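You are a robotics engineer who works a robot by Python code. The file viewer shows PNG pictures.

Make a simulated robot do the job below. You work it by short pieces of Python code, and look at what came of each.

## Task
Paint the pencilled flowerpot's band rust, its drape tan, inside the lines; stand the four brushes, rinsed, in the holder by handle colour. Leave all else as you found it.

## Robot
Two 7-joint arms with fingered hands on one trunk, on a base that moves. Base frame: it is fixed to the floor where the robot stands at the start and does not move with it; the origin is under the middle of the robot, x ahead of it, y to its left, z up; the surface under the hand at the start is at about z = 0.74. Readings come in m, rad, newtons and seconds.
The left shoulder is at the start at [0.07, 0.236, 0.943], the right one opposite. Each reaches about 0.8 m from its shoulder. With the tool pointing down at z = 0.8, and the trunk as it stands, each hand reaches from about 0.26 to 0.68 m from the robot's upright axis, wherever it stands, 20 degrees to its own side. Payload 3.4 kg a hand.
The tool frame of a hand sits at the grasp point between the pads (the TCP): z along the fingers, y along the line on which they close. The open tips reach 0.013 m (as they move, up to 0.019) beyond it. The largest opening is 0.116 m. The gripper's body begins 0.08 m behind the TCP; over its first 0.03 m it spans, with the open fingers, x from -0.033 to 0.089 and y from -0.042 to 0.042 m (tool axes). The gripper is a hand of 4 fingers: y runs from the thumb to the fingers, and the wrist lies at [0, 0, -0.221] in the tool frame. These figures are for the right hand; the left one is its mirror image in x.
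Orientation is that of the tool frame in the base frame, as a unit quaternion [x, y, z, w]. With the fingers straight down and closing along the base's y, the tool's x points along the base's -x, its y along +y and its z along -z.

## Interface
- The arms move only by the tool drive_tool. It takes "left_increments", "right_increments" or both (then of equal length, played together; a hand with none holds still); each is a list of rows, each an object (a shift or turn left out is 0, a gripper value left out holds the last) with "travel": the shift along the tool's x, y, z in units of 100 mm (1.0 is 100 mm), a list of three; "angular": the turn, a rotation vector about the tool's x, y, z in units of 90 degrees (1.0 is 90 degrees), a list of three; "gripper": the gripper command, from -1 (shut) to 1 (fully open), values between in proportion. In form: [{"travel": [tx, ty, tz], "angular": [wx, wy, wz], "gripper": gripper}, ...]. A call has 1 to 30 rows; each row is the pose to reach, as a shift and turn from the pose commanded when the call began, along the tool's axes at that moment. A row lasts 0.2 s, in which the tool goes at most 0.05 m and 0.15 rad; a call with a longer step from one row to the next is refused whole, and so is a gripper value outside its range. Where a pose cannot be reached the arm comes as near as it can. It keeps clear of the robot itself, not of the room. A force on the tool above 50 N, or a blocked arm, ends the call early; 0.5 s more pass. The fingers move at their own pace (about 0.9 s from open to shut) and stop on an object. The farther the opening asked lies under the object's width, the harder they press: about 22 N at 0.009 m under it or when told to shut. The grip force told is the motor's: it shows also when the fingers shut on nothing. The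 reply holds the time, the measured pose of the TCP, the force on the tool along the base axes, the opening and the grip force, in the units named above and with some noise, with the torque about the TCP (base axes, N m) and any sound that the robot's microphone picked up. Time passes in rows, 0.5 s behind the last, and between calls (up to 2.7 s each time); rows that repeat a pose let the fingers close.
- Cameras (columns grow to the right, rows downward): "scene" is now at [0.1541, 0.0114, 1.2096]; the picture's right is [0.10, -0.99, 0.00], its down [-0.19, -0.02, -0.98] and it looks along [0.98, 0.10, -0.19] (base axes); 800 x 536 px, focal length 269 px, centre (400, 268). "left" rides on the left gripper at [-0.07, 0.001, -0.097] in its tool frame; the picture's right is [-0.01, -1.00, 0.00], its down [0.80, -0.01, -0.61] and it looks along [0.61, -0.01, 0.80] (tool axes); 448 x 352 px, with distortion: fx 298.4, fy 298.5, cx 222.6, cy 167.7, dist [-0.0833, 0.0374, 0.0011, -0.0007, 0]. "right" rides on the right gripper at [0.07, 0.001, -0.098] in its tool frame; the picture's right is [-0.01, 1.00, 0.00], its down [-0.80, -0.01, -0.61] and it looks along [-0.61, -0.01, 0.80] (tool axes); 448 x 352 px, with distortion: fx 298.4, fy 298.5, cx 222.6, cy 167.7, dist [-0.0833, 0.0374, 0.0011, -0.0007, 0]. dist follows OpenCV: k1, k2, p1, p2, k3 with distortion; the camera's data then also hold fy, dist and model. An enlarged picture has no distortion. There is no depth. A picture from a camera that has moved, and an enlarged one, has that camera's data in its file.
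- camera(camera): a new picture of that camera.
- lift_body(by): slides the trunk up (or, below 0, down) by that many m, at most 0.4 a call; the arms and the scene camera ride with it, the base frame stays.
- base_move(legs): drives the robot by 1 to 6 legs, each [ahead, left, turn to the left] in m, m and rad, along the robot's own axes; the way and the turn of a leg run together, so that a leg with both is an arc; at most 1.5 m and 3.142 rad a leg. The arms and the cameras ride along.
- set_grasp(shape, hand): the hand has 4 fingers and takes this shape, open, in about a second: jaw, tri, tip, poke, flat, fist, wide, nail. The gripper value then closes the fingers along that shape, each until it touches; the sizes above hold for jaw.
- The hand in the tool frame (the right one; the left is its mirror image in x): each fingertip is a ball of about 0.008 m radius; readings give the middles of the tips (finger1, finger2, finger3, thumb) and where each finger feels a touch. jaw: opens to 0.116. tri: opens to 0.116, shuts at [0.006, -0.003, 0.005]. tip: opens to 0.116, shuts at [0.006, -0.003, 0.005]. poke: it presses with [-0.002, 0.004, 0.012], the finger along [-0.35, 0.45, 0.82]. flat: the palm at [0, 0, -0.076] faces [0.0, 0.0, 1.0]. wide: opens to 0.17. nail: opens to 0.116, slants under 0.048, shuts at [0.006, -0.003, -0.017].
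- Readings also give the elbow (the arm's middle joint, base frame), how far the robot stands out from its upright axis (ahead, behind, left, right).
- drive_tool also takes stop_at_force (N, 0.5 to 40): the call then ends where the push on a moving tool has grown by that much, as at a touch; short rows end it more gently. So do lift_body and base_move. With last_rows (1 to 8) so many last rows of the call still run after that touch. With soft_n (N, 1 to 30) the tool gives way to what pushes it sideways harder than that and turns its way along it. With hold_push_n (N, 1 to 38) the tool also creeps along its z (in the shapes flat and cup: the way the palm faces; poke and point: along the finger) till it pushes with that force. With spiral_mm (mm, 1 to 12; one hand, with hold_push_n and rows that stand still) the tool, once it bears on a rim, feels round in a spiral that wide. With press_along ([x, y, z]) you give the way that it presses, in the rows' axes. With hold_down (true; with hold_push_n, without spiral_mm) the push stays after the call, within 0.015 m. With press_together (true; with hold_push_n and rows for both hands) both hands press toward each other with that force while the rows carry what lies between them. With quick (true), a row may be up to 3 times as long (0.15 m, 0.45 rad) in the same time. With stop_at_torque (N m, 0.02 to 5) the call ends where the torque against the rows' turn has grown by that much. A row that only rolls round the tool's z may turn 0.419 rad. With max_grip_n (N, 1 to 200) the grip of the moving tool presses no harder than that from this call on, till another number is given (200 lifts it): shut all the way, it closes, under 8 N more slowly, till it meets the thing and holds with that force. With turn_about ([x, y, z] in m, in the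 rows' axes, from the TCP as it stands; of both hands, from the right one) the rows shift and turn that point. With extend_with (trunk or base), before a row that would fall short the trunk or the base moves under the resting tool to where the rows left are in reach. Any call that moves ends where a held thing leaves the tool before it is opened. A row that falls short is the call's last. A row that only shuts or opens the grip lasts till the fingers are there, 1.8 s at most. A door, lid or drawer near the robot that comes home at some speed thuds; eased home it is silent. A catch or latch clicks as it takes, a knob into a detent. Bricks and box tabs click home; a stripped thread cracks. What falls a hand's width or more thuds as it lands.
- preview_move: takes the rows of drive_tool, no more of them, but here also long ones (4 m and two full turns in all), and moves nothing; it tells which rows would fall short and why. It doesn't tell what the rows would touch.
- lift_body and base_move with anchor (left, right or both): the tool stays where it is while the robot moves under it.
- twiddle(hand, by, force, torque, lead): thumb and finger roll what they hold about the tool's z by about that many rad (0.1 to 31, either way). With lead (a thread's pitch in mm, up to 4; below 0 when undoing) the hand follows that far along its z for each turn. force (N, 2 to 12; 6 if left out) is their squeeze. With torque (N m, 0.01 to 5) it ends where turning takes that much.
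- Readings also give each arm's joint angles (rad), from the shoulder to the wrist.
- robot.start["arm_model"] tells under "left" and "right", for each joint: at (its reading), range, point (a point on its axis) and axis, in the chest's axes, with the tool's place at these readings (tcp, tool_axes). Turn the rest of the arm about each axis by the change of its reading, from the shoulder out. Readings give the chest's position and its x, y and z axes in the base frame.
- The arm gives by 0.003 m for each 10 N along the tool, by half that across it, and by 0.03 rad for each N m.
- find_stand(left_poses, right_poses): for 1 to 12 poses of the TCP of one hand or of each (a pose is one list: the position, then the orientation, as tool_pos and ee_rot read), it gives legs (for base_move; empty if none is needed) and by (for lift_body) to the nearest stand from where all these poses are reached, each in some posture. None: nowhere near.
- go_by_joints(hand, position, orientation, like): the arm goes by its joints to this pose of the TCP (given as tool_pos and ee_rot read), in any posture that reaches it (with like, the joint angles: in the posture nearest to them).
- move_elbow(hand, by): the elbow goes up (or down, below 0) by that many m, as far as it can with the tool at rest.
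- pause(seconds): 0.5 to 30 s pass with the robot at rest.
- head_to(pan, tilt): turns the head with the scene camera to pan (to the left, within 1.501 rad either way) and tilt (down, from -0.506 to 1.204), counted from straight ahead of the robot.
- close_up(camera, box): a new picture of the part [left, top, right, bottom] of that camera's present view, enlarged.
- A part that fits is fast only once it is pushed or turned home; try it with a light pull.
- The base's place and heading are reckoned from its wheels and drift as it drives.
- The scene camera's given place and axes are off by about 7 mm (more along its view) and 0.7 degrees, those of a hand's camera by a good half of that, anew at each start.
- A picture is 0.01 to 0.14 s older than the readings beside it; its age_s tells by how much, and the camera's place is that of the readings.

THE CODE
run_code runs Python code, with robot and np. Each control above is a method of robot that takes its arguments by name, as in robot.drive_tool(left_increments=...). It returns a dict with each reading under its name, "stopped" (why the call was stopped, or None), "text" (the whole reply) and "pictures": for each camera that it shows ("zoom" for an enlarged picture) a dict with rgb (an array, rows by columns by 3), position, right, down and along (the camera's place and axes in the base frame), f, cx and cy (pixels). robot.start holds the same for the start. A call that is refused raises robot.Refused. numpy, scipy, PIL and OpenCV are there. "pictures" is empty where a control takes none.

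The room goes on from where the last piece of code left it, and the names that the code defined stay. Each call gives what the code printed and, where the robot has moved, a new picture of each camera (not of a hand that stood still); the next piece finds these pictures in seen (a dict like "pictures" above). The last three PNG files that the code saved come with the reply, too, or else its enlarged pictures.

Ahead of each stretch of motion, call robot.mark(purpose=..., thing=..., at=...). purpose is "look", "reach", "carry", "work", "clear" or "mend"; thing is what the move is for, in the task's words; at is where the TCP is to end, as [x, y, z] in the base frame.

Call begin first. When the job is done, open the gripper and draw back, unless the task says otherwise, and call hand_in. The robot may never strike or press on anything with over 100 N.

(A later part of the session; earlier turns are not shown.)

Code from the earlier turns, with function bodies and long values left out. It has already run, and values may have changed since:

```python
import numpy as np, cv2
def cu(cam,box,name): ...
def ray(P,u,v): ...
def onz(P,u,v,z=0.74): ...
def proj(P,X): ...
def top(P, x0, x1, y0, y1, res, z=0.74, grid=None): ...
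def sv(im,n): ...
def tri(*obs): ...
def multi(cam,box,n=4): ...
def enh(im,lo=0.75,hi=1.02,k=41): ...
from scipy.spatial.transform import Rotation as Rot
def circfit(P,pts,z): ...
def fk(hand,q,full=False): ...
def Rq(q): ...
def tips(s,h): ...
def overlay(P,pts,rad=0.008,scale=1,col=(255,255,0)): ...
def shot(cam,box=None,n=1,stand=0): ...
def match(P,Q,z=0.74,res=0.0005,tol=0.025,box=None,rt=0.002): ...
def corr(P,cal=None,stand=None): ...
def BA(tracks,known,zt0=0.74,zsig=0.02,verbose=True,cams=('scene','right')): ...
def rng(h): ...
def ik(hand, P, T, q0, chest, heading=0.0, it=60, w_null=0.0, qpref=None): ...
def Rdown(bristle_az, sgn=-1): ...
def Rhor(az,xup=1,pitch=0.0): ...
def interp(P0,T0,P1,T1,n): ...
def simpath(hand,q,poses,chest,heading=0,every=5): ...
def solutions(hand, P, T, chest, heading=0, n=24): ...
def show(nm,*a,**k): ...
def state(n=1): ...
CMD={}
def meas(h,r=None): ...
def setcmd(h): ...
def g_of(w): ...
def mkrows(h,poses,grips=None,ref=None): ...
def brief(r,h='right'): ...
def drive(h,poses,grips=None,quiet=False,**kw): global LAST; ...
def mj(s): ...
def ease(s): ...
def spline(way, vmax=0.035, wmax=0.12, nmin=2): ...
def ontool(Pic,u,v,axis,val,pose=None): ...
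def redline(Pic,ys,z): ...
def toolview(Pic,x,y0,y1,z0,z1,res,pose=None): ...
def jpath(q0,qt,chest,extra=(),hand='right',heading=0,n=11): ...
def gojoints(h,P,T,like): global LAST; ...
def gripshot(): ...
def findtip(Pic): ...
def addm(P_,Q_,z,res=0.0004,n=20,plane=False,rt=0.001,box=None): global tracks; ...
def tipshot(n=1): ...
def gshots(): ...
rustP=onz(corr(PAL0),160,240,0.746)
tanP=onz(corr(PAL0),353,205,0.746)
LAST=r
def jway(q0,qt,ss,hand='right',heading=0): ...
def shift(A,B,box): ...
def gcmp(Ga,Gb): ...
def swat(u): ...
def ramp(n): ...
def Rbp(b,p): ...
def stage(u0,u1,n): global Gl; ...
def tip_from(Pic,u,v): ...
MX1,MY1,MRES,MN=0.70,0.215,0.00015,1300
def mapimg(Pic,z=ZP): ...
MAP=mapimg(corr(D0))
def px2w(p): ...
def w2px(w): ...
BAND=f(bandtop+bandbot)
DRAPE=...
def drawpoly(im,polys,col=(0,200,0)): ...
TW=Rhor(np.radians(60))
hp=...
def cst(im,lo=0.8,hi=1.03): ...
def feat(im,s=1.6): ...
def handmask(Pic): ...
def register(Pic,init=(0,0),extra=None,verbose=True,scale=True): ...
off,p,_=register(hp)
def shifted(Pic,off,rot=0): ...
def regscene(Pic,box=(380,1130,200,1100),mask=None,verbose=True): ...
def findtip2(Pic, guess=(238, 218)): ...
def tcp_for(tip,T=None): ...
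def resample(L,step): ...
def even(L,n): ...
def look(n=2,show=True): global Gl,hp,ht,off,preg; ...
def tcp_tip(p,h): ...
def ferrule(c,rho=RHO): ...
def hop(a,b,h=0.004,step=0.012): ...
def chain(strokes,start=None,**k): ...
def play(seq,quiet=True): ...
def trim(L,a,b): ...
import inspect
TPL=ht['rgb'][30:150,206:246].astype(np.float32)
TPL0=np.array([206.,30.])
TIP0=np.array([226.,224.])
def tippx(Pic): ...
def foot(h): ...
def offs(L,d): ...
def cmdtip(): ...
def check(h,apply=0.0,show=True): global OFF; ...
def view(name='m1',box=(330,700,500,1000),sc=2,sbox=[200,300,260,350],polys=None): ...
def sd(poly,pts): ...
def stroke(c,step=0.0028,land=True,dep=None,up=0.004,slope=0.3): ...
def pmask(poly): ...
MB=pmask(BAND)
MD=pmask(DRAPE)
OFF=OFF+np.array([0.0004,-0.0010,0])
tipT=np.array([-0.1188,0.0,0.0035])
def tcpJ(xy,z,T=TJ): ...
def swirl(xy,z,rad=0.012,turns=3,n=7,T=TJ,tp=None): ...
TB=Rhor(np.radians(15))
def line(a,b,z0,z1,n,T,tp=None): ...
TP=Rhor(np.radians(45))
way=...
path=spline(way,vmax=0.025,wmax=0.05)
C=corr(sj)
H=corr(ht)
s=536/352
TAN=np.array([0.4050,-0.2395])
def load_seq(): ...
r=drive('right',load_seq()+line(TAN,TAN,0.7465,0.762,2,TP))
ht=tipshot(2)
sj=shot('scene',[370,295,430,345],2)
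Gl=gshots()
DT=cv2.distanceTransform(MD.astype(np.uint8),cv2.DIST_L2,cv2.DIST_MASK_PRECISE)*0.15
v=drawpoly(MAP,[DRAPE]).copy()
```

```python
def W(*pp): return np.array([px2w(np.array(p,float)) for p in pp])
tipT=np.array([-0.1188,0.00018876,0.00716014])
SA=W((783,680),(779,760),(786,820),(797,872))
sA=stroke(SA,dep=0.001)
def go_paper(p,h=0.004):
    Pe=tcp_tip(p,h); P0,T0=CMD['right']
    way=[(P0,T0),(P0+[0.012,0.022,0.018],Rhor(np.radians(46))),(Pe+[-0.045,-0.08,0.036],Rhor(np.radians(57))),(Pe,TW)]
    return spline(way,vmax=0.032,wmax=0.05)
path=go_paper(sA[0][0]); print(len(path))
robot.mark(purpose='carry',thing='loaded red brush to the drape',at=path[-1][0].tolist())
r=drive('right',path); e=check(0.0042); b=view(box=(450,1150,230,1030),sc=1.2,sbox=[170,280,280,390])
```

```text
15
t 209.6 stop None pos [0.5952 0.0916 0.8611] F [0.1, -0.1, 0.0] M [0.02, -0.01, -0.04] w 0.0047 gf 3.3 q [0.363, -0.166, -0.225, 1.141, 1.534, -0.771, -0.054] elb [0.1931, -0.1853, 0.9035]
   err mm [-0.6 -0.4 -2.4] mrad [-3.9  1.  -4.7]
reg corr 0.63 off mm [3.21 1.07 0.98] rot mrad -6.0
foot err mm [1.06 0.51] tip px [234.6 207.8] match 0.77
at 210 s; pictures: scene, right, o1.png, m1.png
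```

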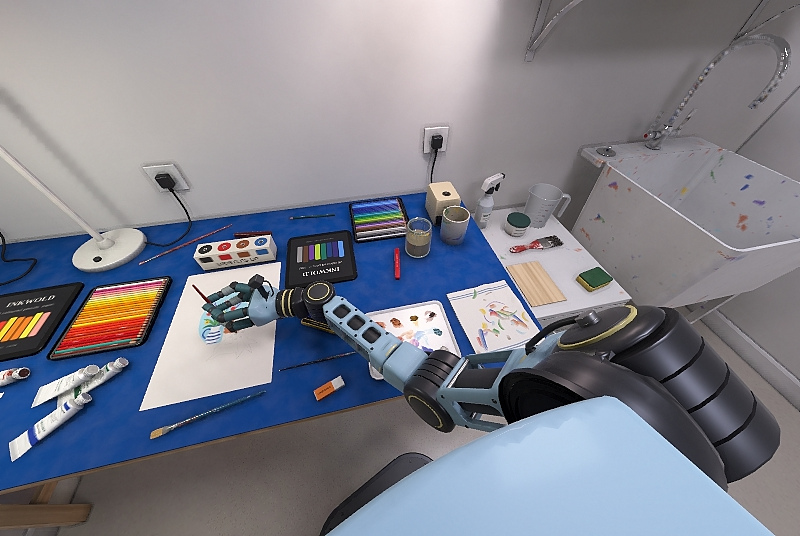

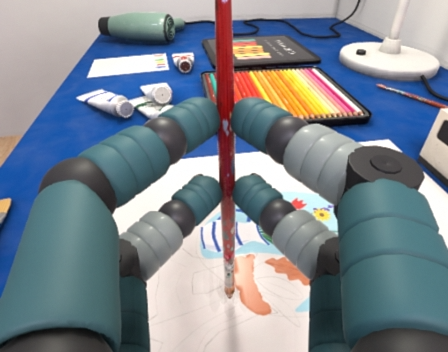

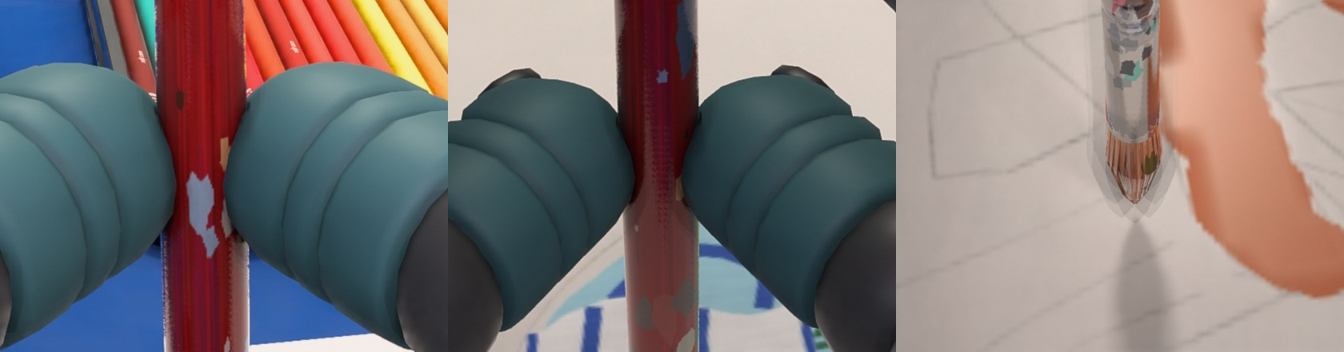

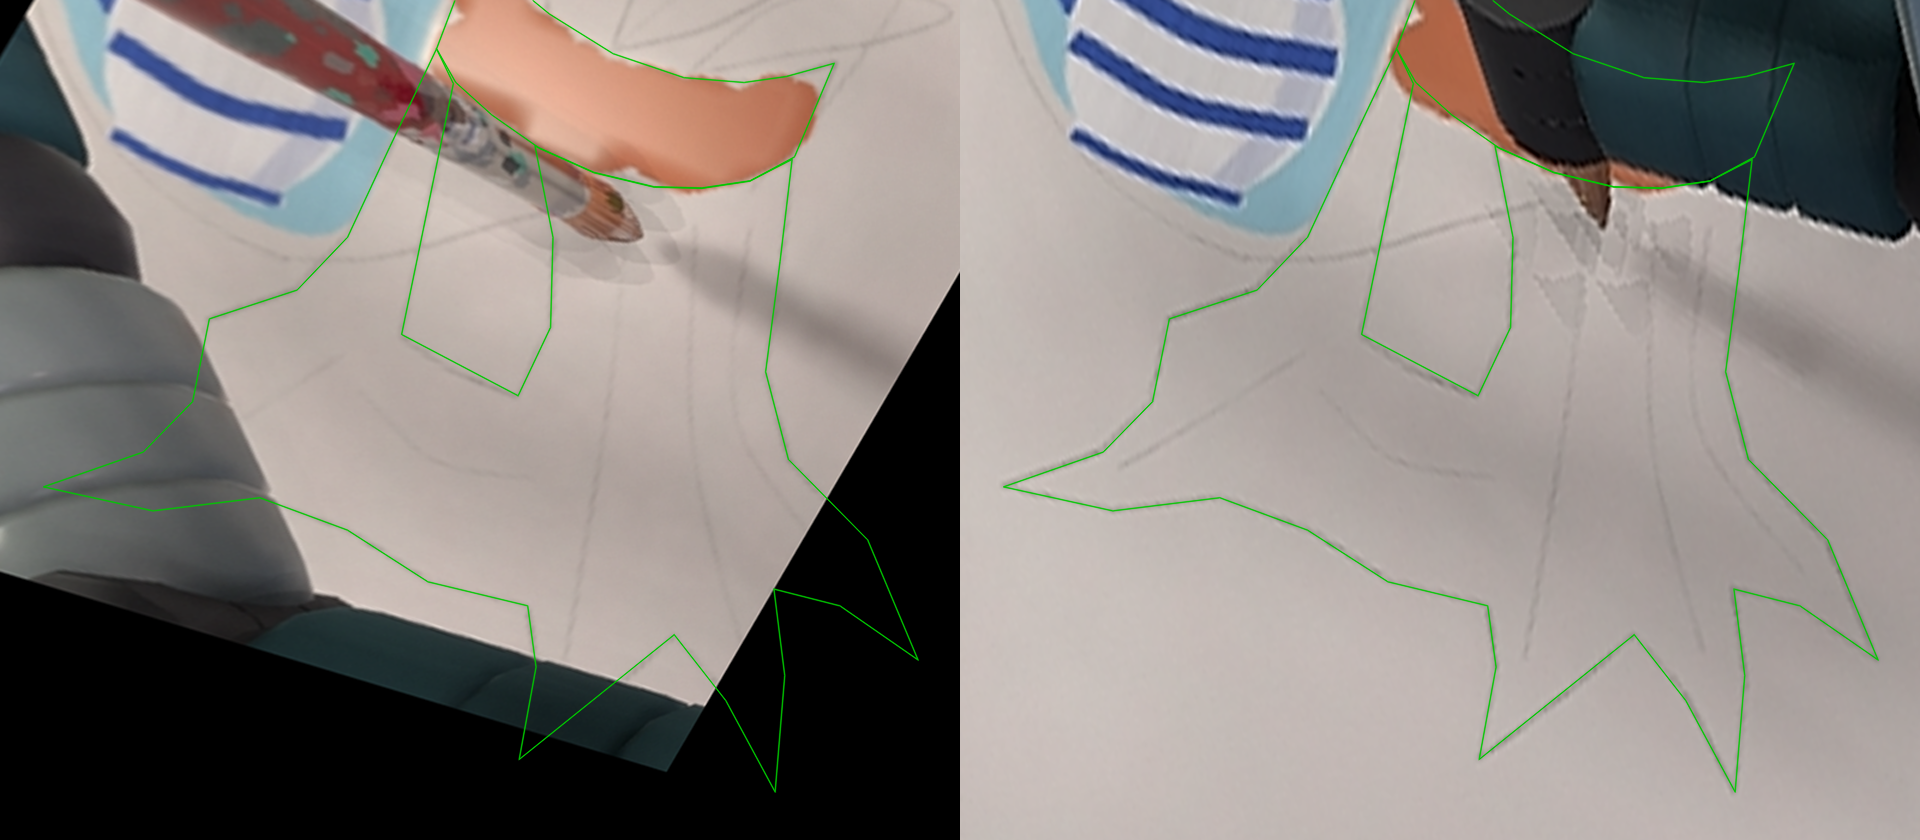

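```python
def settpl(u,v):
    global TPL,TPL0,TIP0
    x0,y0=int(u)-20,int(v)-170; TPL=ht['rgb'][y0:y0+95,x0:x0+40].astype(np.float32); TPL0=np.array([x0,y0],float); TIP0=np.array([u,v],float)
settpl(238,204)
def hest(hc): return hc+(meas('right')[0][2]-CMD['right'][0][2])*0.7+0.0005
def check(hc,apply=0.0,show=True):
    global OFF
    look(show=show); h=hest(hc); f,uv,mx=foot(h); e=f-cmdtip()[:2]
    print('h %.1f foot err mm'%(h*1000),(e*1000).round(2),'tip px',uv.round(1),'match %.2f'%mx)
    OFF=OFF+np.r_[e*apply,0]; return e
f,_,_=foot(0.0022); e=f-cmdtip()[:2]; print(e); OFF=OFF+np.r_[e,0]
L=resample(W((783,655),(781,700),(779,760),(783,820),(794,880)),0.003); n=len(L)
seq=[(p,h) for p,h in zip(L,np.linspace(0.0018,-0.0022,n))]
print([(w2px(p).round(),round(h*1000,1)) for p,h in seq])
robot.mark(purpose='work',thing="flowerpot's drape (fill, tan)",at=tcp_tip(L[-1],-0.002).tolist())
play(seq); e=check(-0.0022); b=view(box=(550,1000,600,950),sc=2,sbox=[190,310,260,380])
```

```text
[0.0022273  0.00162299]
[(array([783., 655.]), np.float64(1.8)), (array([782., 674.]), np.float64(1.5)), (array([781., 693.]), np.float64(1.1)), (array([781., 712.]), np.float64(0.8)), (array([780., 730.]), np.float64(0.5)), (array([779., 749.]), np.float64(0.1)), (array([780., 768.]), np.float64(-0.2)), (array([781., 787.]), np.float64(-0.5)), (array([782., 806.]), np.float64(-0.9)), (array([784., 824.]), np.float64(-1.2)), (array([787., 843.]), np.float64(-1.5)), (array([791., 861.]), np.float64(-1.9)), (array([794., 880.]), np.float64(-2.2))]
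t 212.6 stop None pos [0.5607 0.0886 0.8576] F [-0.3, 0.0, 0.5] M [0.0, 0.01, 0.0] w 0.0042 gf 3.0 q [0.237, -0.091, -0.316, 1.319, 1.553, -0.716, 0.003] elb [0.1615, -0.2032, 0.8863]
   err mm [-0.9 -0.2  0.3] mrad [-4.6  2.3 -5.4]
reg corr 0.45 off mm [ 2.18  3.23 -0.63] rot mrad -3.0
h -1.5 foot err mm [-0.5   0.37] tip px [234.8 200.8] match 0.50
at 213 s; pictures: scene, right, o1.png, m1.png
```

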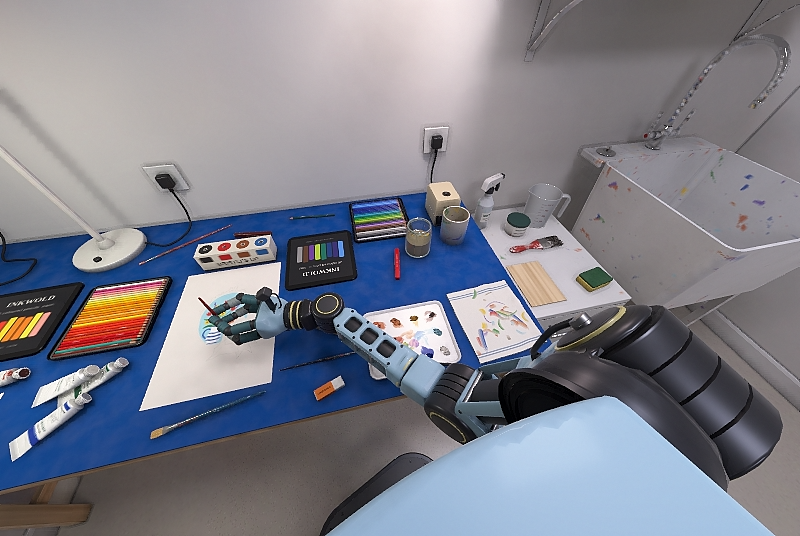

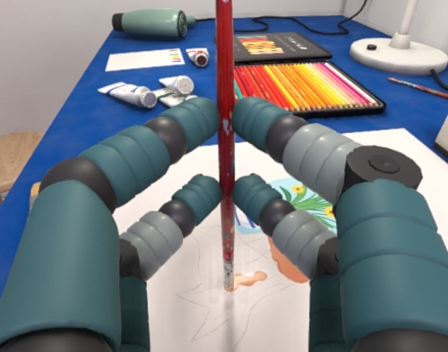

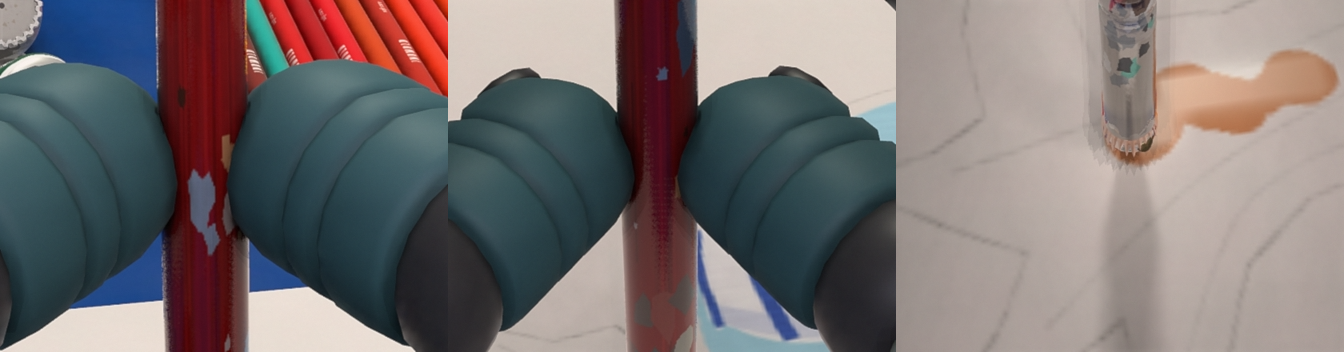

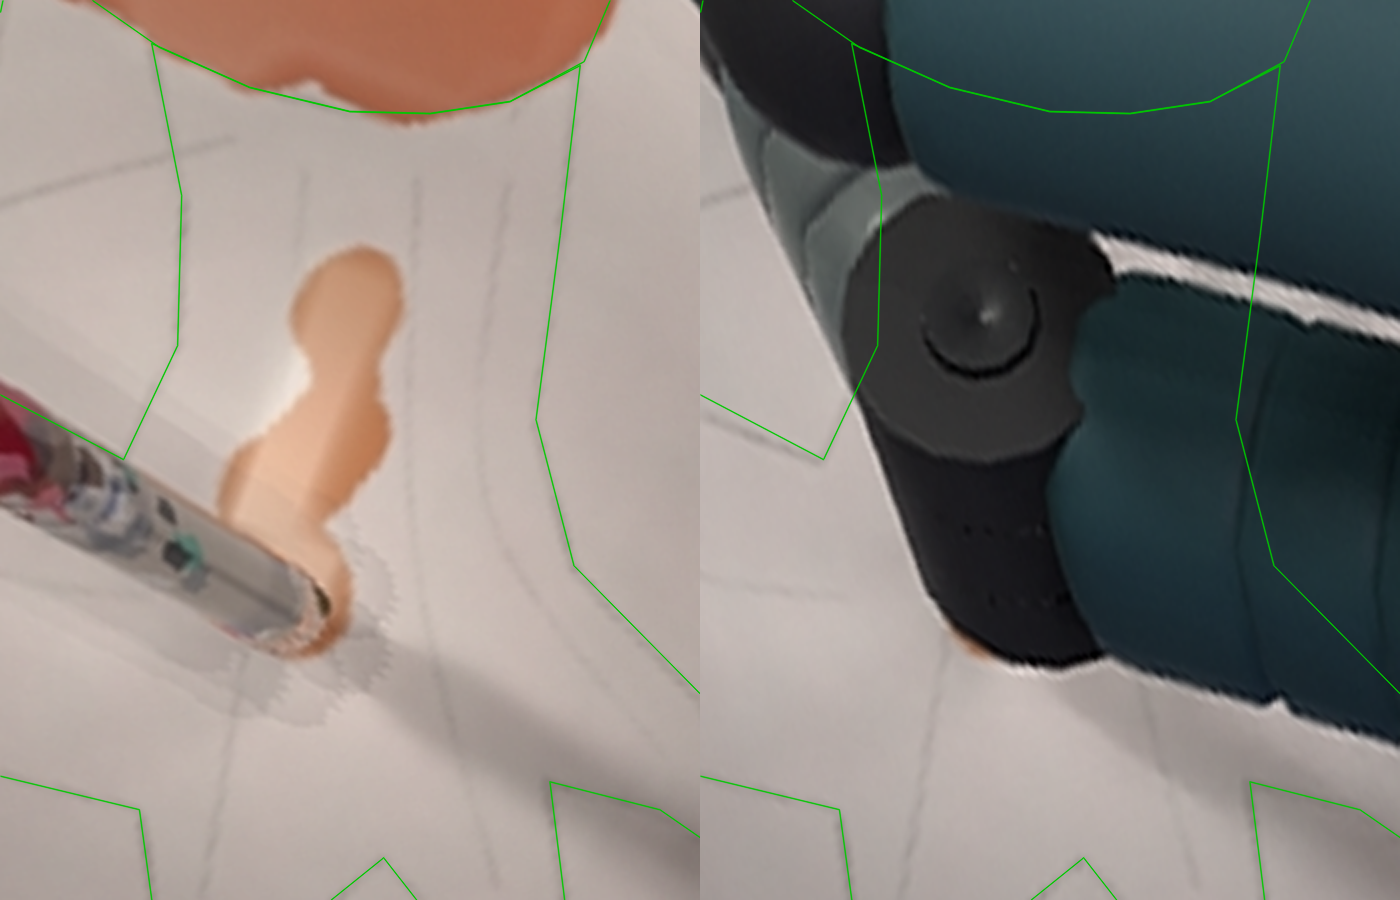

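```python
print(LAST['text'][:1500])
lp=shot('left'); sv(cv2.resize(lp['rgb'],None,fx=2,fy=2),'s1')
rp=shot('right',[0,100,120,250]); sv(rp['rgb'],'s2')
print(rng('right').round(2))
import os,glob; print(sorted(glob.glob('*.png'))[:80])
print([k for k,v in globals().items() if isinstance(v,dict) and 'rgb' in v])
```

```text
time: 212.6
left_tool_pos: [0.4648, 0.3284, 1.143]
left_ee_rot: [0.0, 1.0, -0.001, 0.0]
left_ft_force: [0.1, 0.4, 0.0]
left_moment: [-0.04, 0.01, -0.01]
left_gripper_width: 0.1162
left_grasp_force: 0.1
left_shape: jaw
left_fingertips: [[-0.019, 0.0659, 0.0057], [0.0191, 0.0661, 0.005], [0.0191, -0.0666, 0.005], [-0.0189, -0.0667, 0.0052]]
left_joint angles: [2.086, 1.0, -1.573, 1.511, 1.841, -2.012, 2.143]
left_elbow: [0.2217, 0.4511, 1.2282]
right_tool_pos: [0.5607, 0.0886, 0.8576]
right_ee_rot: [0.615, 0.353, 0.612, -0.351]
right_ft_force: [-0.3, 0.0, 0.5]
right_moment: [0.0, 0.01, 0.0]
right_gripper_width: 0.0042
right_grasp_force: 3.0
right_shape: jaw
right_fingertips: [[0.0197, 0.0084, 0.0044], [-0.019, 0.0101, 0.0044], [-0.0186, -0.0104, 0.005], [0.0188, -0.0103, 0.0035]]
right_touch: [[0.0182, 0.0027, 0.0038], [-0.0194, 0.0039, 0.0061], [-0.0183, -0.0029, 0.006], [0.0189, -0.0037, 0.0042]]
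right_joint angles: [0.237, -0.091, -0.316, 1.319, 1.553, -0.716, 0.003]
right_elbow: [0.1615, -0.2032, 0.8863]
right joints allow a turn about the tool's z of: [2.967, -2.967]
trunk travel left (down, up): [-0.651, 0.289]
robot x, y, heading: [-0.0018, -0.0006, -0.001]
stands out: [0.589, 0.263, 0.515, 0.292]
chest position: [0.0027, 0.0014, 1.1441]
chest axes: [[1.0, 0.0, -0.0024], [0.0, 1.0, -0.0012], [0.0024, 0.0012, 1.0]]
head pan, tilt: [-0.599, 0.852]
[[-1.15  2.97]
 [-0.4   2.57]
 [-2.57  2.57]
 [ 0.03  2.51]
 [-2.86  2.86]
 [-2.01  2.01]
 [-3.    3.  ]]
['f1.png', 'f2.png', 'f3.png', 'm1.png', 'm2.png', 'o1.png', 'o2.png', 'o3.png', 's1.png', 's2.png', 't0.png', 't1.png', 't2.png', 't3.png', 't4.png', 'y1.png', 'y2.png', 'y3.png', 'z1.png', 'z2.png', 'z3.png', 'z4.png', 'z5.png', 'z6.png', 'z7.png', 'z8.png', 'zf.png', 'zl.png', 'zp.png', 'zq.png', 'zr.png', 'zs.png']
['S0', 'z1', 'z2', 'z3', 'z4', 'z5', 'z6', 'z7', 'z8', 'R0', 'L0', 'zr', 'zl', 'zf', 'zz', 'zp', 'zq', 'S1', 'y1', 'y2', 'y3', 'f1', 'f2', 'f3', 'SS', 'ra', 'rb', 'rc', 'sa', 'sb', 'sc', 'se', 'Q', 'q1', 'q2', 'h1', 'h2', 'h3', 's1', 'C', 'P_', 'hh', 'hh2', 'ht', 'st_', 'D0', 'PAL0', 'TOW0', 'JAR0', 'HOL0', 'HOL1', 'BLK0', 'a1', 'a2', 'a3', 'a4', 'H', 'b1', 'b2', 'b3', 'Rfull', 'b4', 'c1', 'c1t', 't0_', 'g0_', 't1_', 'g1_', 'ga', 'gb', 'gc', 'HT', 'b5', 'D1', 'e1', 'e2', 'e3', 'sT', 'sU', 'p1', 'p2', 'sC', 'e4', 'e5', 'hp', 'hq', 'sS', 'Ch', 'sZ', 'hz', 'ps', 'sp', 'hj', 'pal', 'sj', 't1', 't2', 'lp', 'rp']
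at 213 s; pictures: s1.png, s2.png
```

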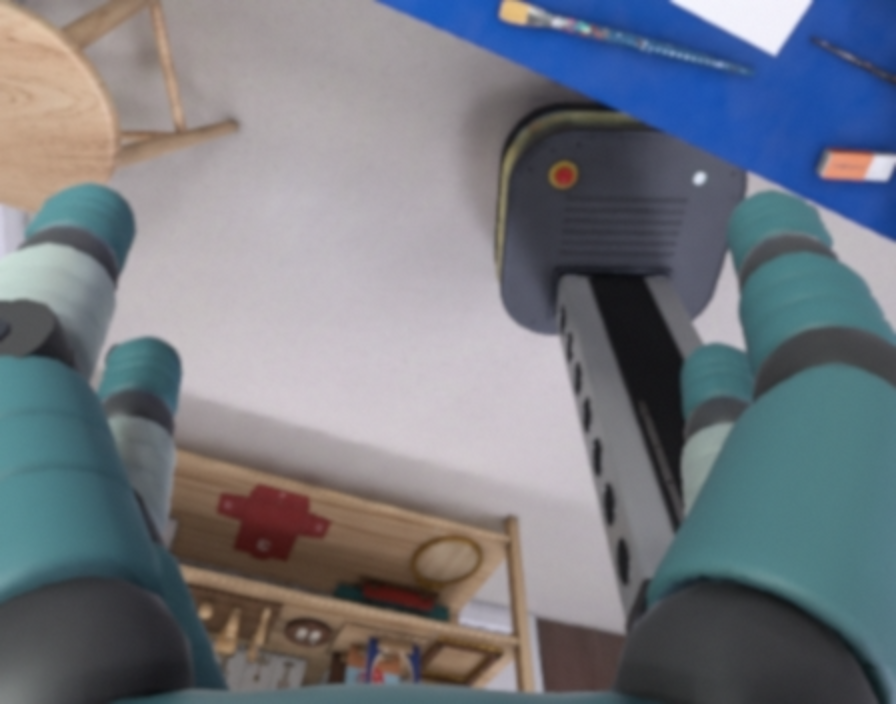

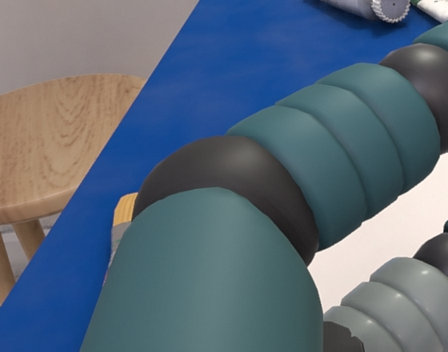

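```python
print('stool foot',onz(lp,235/2,126/2,0),'seat edge',onz(lp,118/2,150/2,0.45),onz(lp,118/2,150/2,0.55))
print('base',[onz(lp,u/2,v/2,0.25).round(2) for u,v in [(560,103),(497,220),(540,333),(745,180)]])
print('column foot',[onz(lp,u/2,v/2,0.27).round(2) for u,v in [(560,277),(668,277)]])
def reach(tip,T,base,cz,hand='right',tp=np.array([-0.1188,0,0.005])):
    P=np.array(tip)-T@tp; Wp=P-0.2214*T[:,2]; S=np.array([base[0]+0.0673,base[1]-0.236,cz]); return round(float(np.linalg.norm(Wp-S)),3)
pts={'spikeL':np.r_[W((330,845))[0],0.74],'sliver':np.r_[W((570,580))[0],0.74],'spikeR':np.r_[W((950,940))[0],0.74],'tan':[0.405,-0.24,0.746],'jar':[0.588,-0.444,0.768]}
for base in ([0,0],[0.12,0.04],[0.15,0.08]):
  for az,p in ((60,0),(45,38),(30,38)):
    print(base,az,p,{k:reach(v,Rhor(np.radians(az),1,np.radians(p)),base,1.144) for k,v in pts.items()})
show('drape','right',np.array([0.58,0.11,0.74])-Rhor(np.radians(45),1,np.radians(38))@tipT,Rhor(np.radians(45),1,np.radians(38)),np.array([0.14,0.06,1.144]))
show('tan','right',np.array([0.405,-0.24,0.746])-Rhor(np.radians(45),1,np.radians(38))@tipT,Rhor(np.radians(45),1,np.radians(38)),np.array([0.14,0.06,1.144]))
```

```text
stool foot [0.13585418 0.76131123 0.        ] seat edge [0.24999216 0.77325571 0.45      ] [0.28630948 0.7168003  0.55      ]
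base [array([0.26, 0.14, 0.25]), array([0.05, 0.23, 0.25]), array([-0.21,  0.12,  0.25]), array([ 0.13, -0.21,  0.25])]
column foot [array([-0.06,  0.1 ,  0.27]), array([-0.06, -0.11,  0.27])]
[0, 0] 60 0 {'spikeL': 0.527, 'sliver': 0.545, 'spikeR': 0.487, 'tan': 0.41, 'jar': 0.629}
[0, 0] 45 38 {'spikeL': 0.568, 'sliver': 0.58, 'spikeR': 0.508, 'tan': 0.32, 'jar': 0.547}
[0, 0] 30 38 {'spikeL': 0.568, 'sliver': 0.578, 'spikeR': 0.505, 'tan': 0.302, 'jar': 0.522}
[0.12, 0.04] 60 0 {'spikeL': 0.428, 'sliver': 0.442, 'spikeR': 0.392, 'tan': 0.383, 'jar': 0.588}
[0.12, 0.04] 45 38 {'spikeL': 0.457, 'sliver': 0.464, 'spikeR': 0.394, 'tan': 0.249, 'jar': 0.48}
[0.12, 0.04] 30 38 {'spikeL': 0.46, 'sliver': 0.464, 'spikeR': 0.393, 'tan': 0.229, 'jar': 0.455}
[0.15, 0.08] 60 0 {'spikeL': 0.395, 'sliver': 0.411, 'spikeR': 0.367, 'tan': 0.402, 'jar': 0.606}
[0.15, 0.08] 45 38 {'spikeL': 0.412, 'sliver': 0.421, 'spikeR': 0.353, 'tan': 0.255, 'jar': 0.489}
[0.15, 0.08] 30 38 {'spikeL': 0.414, 'sliver': 0.42, 'spikeR': 0.351, 'tan': 0.235, 'jar': 0.463}
drape
   0 [ 0.14 -0.1  -0.61  1.81] [-2.99  1.09 -1.75] [ 0.15 -1.09  1.4 ] [ 0.27 -0.13  0.88]
   15 [ 0.27  0.07 -0.76  1.81] [-2.93  1.05 -1.53] [ 0.22 -1.05  1.62] [ 0.3  -0.18  0.89]
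   30 [ 0.43  0.21 -0.93  1.81] [-2.87  1.   -1.3 ] [ 0.27 -1.    1.84] [ 0.34 -0.21  0.9 ]
   45 [ 0.62  0.32 -1.13  1.81] [-2.82  0.94 -1.08] [ 0.32 -0.94  2.06] [ 0.37 -0.24  0.93]
   60 [ 0.84  0.39 -1.36  1.81] [-2.79  0.88 -0.84] [ 0.35 -0.88  2.3 ] [ 0.41 -0.25  0.97]
   75 [ 1.07  0.41 -1.6   1.81] [-2.78  0.81 -0.6 ] [ 0.36 -0.81  2.54] [ 0.44 -0.26  1.02]
   90 [ 1.31  0.38 -1.84  1.81] [-2.79  0.74 -0.33] [ 0.35 -0.74  2.81] [ 0.46 -0.25  1.07]
   105 [ 1.52  0.3  -2.06  1.81] [-2.84  0.68 -0.05] [ 0.3  -0.68  3.09] [ 0.48 -0.23  1.12]
   120 [ 1.7   0.18 -2.25  1.81] [-2.91  0.63  0.26] [ 0.23 -0.63 -2.88] [ 0.48 -0.2   1.16]
tan
   0 [-0.35 -0.37  0.79  2.47] [-2.18  1.86 -2.86] [ 0.96 -1.86  0.28] [ 0.14 -0.1   0.89]
   15 [-0.53 -0.18  0.68  2.47] [-2.04  1.66 -2.74] [ 1.1  -1.66  0.4 ] [ 0.09 -0.14  0.9 ]
   30 [-0.68  0.02  0.61  2.47] [-1.93  1.44 -2.65] [ 1.21 -1.44  0.5 ] [ 0.05 -0.2   0.92]
   45 [-0.82  0.24  0.57  2.47] [-1.83  1.22 -2.57] [ 1.31 -1.22  0.57] [ 0.03 -0.26  0.95]
   60 [-0.97  0.45  0.56  2.47] [-1.75  0.99 -2.51] [ 1.4  -0.99  0.63] [ 0.02 -0.31  0.99]
   75 [-1.13  0.67  0.59  2.47] [-1.66  0.76 -2.47] [ 1.49 -0.76  0.67] [ 0.03 -0.36  1.03]
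at 213 s; pictures: none, as the robot has not moved
```

```python
TW0=TW.copy(); TW=Rhor(np.radians(52),1,np.radians(38))
tip0=CMD['right'][0]+TW0@tipT
def about_tip(tipA,TA,tipB,TB_,n,tp=None,lift=None):
    tp=tipT if tp is None else tp
    from scipy.spatial.transform import Slerp
    sl=Slerp([0,1],Rot.from_matrix([TA,TB_])); out=[]
    v=np.minimum(1,np.minimum((np.arange(n)+0.7)/2.5,(n-np.arange(n)-0.5)/2.5)); s=np.cumsum(v)/v.sum()
    for x in s:
        T=sl(min(x,1)).as_matrix(); p=tipA+(tipB-tipA)*x; out.append((p-T@tp,T))
    return out
t1_=tip0+[0,0,0.010]; t2_=tip0+[0.0,0.0,0.028]
path=[(tip0+[0,0,0.003]-TW0@tipT,TW0),(t1_-TW0@tipT,TW0)]+about_tip(t1_,TW0,t2_,TW,16)
r=robot.preview_move(right_increments=mkrows('right',path)); print(r['text'][:200])
robot.mark(purpose='work',thing='slant the red brush for the drape',at=path[-1][0].tolist())
r=drive('right',path)
robot.mark(purpose='reach',thing='a closer stand for the drape and the holder',at=path[-1][0].tolist())
r=robot.base_move(legs=[[0.12,0.04,0]],anchor='right'); LAST=r; print(r['stopped'],r['text'][:100]); brief(r,'right'); print(r['robot x, y, heading'] if 'robot x, y, heading' in r else [k for k in r])
setcmd('right'); setcmd('left'); print(CMD['right'][0]-path[-1][0], Rot.from_matrix(CMD['right'][1]@TW.T).as_rotvec())
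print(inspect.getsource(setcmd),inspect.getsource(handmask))
look()
```

```text
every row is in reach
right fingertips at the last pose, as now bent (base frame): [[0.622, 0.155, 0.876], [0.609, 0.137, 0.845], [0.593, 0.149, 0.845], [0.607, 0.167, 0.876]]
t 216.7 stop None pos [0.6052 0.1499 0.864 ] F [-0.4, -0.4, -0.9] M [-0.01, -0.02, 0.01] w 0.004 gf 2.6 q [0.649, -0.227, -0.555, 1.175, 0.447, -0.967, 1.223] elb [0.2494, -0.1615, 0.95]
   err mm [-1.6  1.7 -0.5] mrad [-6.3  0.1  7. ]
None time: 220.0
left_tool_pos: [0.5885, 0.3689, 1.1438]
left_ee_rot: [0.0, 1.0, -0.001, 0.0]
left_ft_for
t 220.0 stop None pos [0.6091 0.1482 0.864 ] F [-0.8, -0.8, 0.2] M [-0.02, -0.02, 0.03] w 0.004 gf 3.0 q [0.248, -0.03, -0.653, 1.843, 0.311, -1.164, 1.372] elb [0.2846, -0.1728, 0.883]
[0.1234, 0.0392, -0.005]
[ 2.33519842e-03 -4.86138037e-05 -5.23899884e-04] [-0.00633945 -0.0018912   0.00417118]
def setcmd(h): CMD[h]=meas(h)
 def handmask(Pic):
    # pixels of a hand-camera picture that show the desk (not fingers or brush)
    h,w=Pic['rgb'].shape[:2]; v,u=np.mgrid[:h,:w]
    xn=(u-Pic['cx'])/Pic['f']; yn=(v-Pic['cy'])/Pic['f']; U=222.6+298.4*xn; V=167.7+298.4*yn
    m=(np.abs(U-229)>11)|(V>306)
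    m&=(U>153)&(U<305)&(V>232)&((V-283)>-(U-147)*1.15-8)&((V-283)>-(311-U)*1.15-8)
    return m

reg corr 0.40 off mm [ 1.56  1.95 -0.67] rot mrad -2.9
at 220 s; pictures: scene, right, left, o1.png
```

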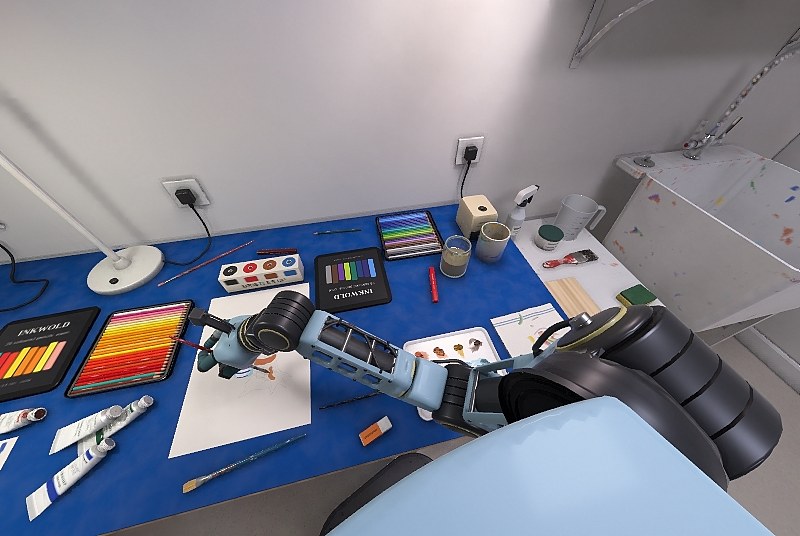

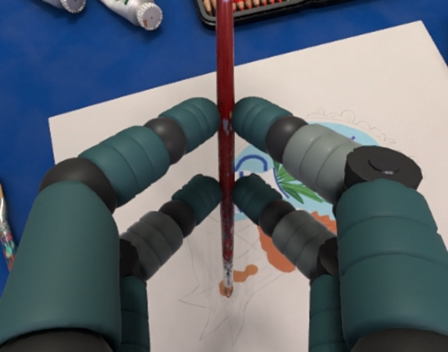

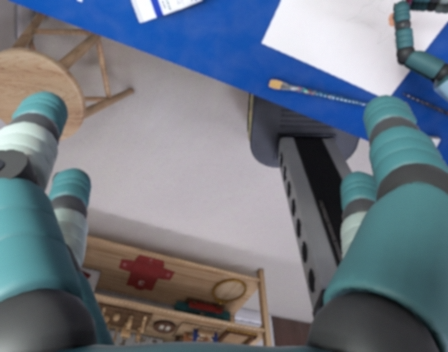

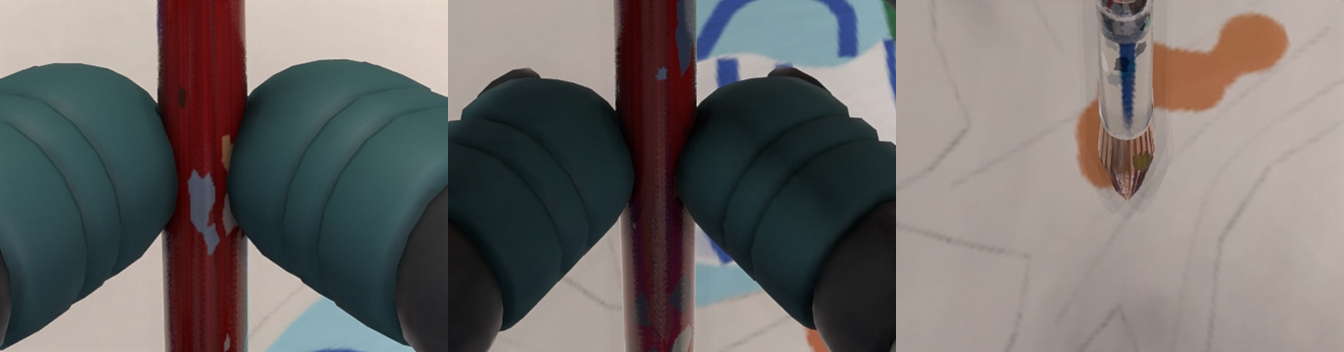

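```python
def handmask(Pic):
    h,w=Pic['rgb'].shape[:2]; v,u=np.mgrid[:h,:w]
    xn=(u-Pic['cx'])/Pic['f']; yn=(v-Pic['cy'])/Pic['f']; U=222.6+298.4*xn; V=167.7+298.4*yn
    m=(np.abs(U-229)>11)|(V>306)
    m&=(U>153)&(U<305)&(V>205)&((V-283)>-(U-147)*1.15-8)&((V-283)>-(311-U)*1.15-8)
    g=np.zeros((360,460),np.uint8)
    cv2.fillPoly(g,[np.array([(214,142),(214,168),(190,174),(128,226),(126,214),(152,184),(186,160)]),np.array([(240,140),(240,166),(266,174),(322,214),(326,204),(290,170),(270,150)])],1)
    m|=g[np.clip(V,0,359).astype(int),np.clip(U,0,459).astype(int)]>0
    return m
ZONE=cv2.dilate((MB|MD).astype(np.uint8),np.ones((41,41)))>0
def paintmask(im,th=1.35):
    f=cv2.GaussianBlur(im.astype(np.float32),(0,0),1.2); return (f[...,0]/(f[...,2]+1)>th)&(f[...,0]>f[...,1]*1.1)&ZONE
def look(n=2,show=True):
    global hp,ht,Gl,off,preg,REGC
    hp=shot('right',[86,130,368,352],n); Gl=gshots(); ht=Gl[2]
    pm=cv2.dilate(paintmask(mapimg(corr(hp))).astype(np.uint8),np.ones((21,21)))
    off,preg,REGC=register(hp,init=(-off[1]/MRES,-off[0]/MRES),extra=(pm==0).astype(np.uint8))
    if show: sv(np.hstack([g['rgb'] for g in Gl]),'o1')
look(3,show=False)
ps=shot('scene',[195,330,305,420],3); im=mapimg(corr(ps)); f=im.astype(float)
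paper=(f[...,0]>f[...,2]*0.98)&(f[...,0]>110)&~paintmask(im,1.25)
SOFF=regscene(ps,mask=cv2.erode(paper.astype(np.uint8),np.ones((21,21))))
a=mapimg(shifted(hp,off,-preg[3])); b=mapimg(shifted(ps,SOFF))
sv(np.hstack([drawpoly(a,[BAND,DRAPE])[250:1200,150:1100],drawpoly(b,[BAND,DRAPE])[250:1200,150:1100]]),'m1')
st=shot('scene',[255,355,295,385],3); sv(st['rgb'],'s1'); sv(cv2.resize(ht['rgb'],None,fx=2,fy=2),'s2')
```

```text
reg corr 0.69 off mm [1.78 1.99 0.21] rot mrad -2.7
scene reg corr 0.88 [-0.54  0.98  0.  ]
at 220 s; pictures: m1.png, s1.png, s2.png
```

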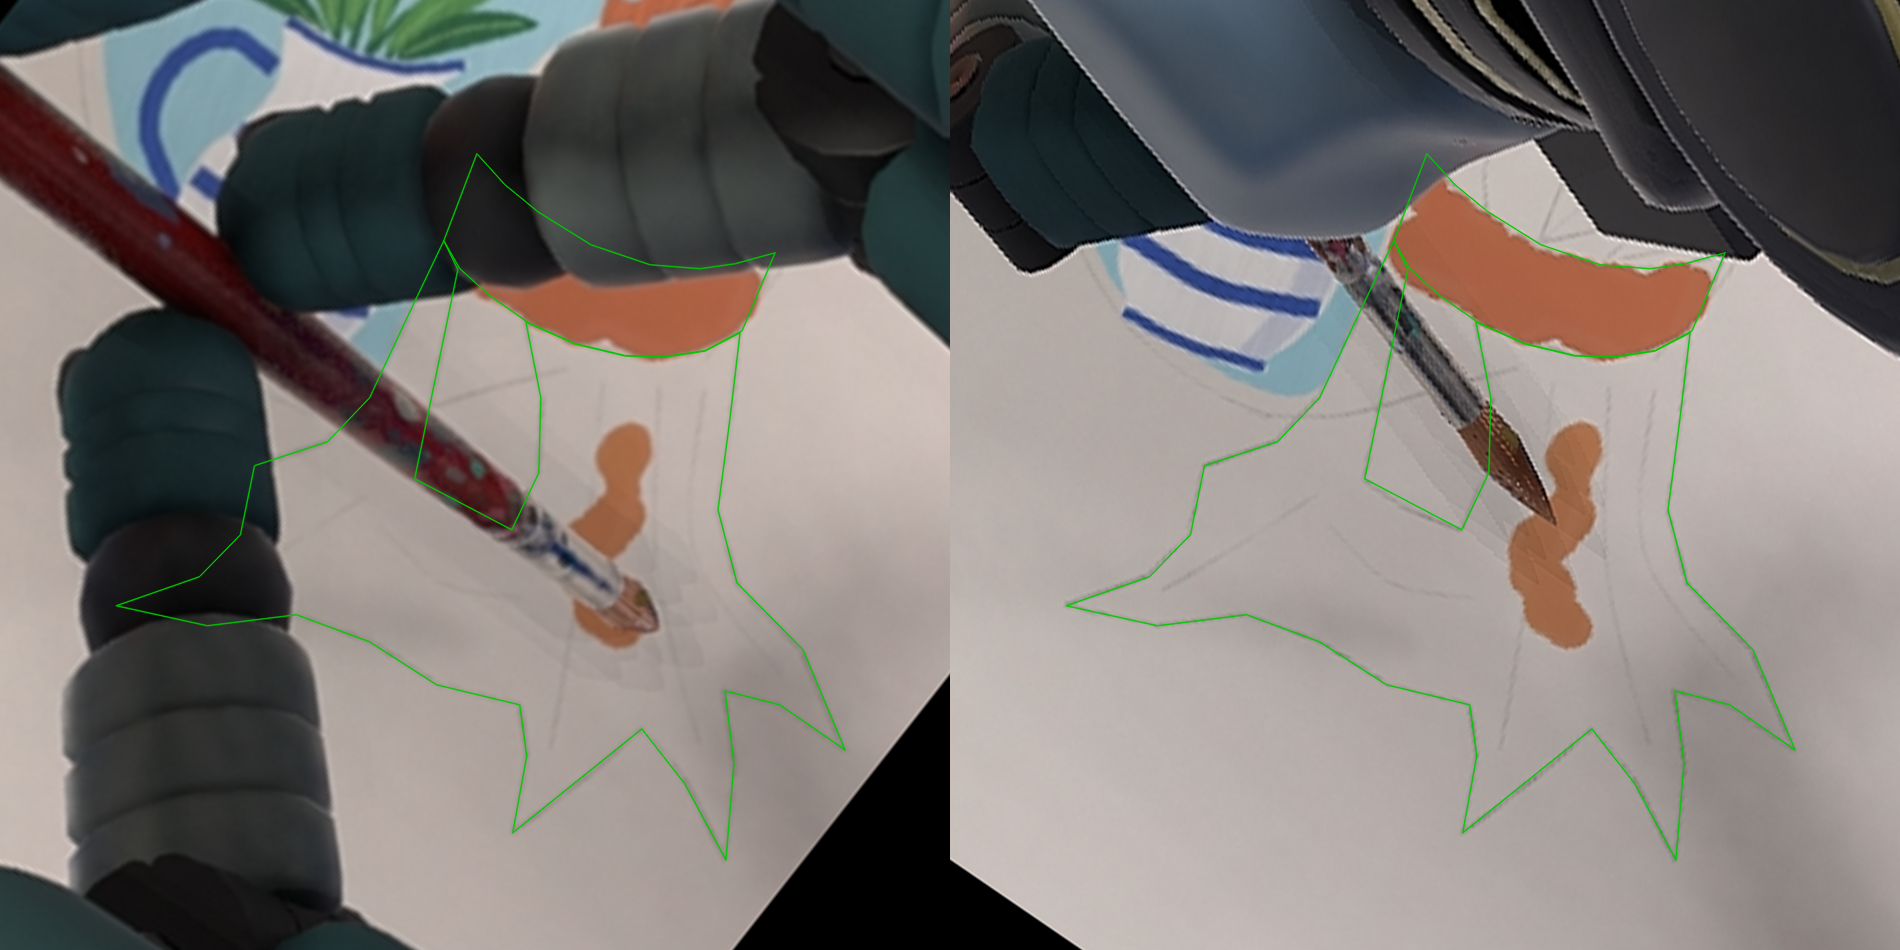

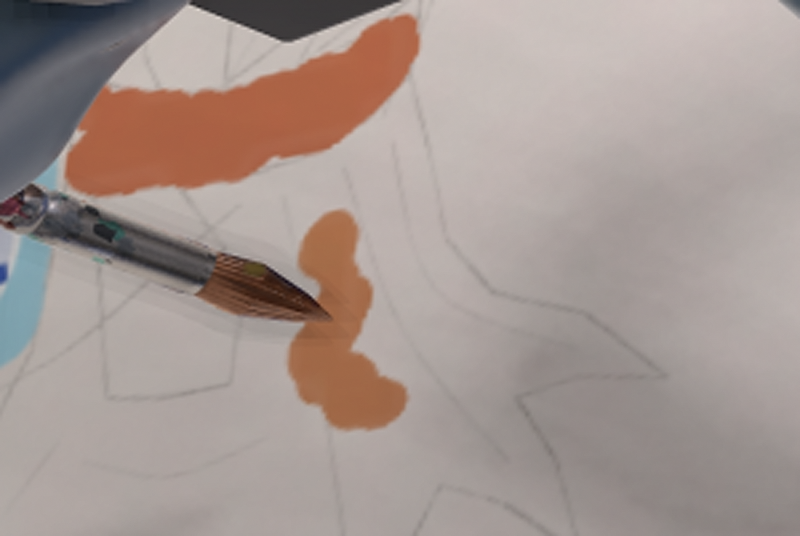

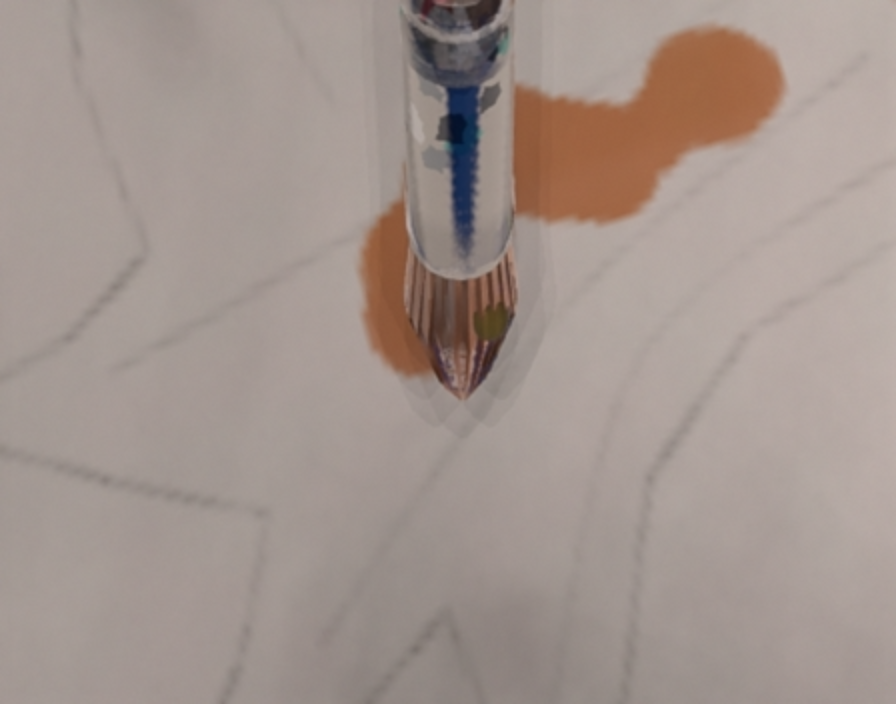

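```python
X,res=tri((shifted(ht,off,-preg[3]),231.5,200.5),(shifted(st,SOFF),333,318)); print(X,res)
Pm,Tm=meas('right'); 
Xh=ontool(corr(ht),231.5,200.5,0,-0.1188) ; print('tool tip by hand cam',Xh, 'by triangulation',Tm.T@(X-np.r_[off[:2],0]-Pm))
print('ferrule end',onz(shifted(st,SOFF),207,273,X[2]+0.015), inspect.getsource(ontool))
```

```text
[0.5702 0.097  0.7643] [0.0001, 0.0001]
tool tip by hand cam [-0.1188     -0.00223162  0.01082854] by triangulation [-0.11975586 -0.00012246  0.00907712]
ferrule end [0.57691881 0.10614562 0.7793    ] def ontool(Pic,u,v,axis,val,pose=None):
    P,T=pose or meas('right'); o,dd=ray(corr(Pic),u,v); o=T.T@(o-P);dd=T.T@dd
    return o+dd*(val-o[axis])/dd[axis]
at 220 s; pictures: none, as the robot has not moved
```

```python
tipT=Tm.T@(X-np.r_[off[:2],0]-Pm); OFF=np.r_[off[:2],0]; H0=0.0; ZB=0.0005
settpl(231.5,200.5)
L=resample(W((760,868),(700,866),(640,852),(560,815),(490,785)),0.003); n=len(L)
seq=[(p,h) for p,h in zip(L,np.linspace(0.002,-0.003,n))]
print([(w2px(p).round().tolist(),round(float(h*1000),1)) for p,h in seq])
ap=spline([CMD['right'],(tcp_tip(L[0]+[0,-0.003],0.004),TW)],vmax=0.012)
robot.mark(purpose='work',thing="flowerpot's drape (fill, tan)",at=tcp_tip(L[-1],-0.002).tolist())
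r=drive('right',ap+[(tcp_tip(p,h),TW) for p,h in seq])
def sview(box=(450,1150,230,1030),sc=1.3,extra=(),name='m1',n=3):
    global ps,SOFF,bm
    ps=shot('scene',[200,335,300,415],n); bm=mapimg(shifted(ps,SOFF)); a=mapimg(shifted(hp,off,-preg[3])); out=[]
    for im in (a,bm):
        c=cv2.resize(im[box[0]:box[1],box[2]:box[3]],None,fx=sc,fy=sc,interpolation=cv2.INTER_CUBIC)
        tf=lambda p:(p-[box[2],box[0]]+0.5)*sc-0.5
        c=drawpoly(c,[tf(p) for p in [BAND,DRAPE]])
        for e in extra: cv2.polylines(c,[np.round(tf(np.array([w2px(q) for q in e]))*16).astype(np.int32)],False,(0,0,255),1,cv2.LINE_AA,4)
        out.append(c)
    sv(np.hstack(out),name)
look(); sview(box=(650,1000,380,880),sc=2,extra=[L])
```

```text
[([760.0, 868.0], 2.0), ([741.0, 867.0], 1.7), ([722.0, 867.0], 1.3), ([703.0, 866.0], 1.0), ([684.0, 862.0], 0.7), ([666.0, 858.0], 0.3), ([647.0, 854.0], 0.0), ([629.0, 847.0], -0.3), ([612.0, 839.0], -0.7), ([595.0, 831.0], -1.0), ([577.0, 823.0], -1.3), ([560.0, 815.0], -1.7), ([543.0, 808.0], -2.0), ([525.0, 800.0], -2.3), ([508.0, 793.0], -2.7), ([490.0, 785.0], -3.0)]
t 224.5 stop None pos [0.62   0.1923 0.8373] F [-0.6, 0.8, -0.2] M [0.0, 0.01, 0.03] w 0.0046 gf 3.3 q [0.325, -0.091, -0.738, 1.632, 0.278, -1.025, 1.435] elb [0.2995, -0.1534, 0.8917]
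   err mm [-1.6  0.4 -0.2] mrad [ 2.9 -0.4 -1.5]
reg corr 0.64 off mm [1.66 2.45 0.54] rot mrad -3.9
at 224 s; pictures: scene, right, o1.png, m1.png
```

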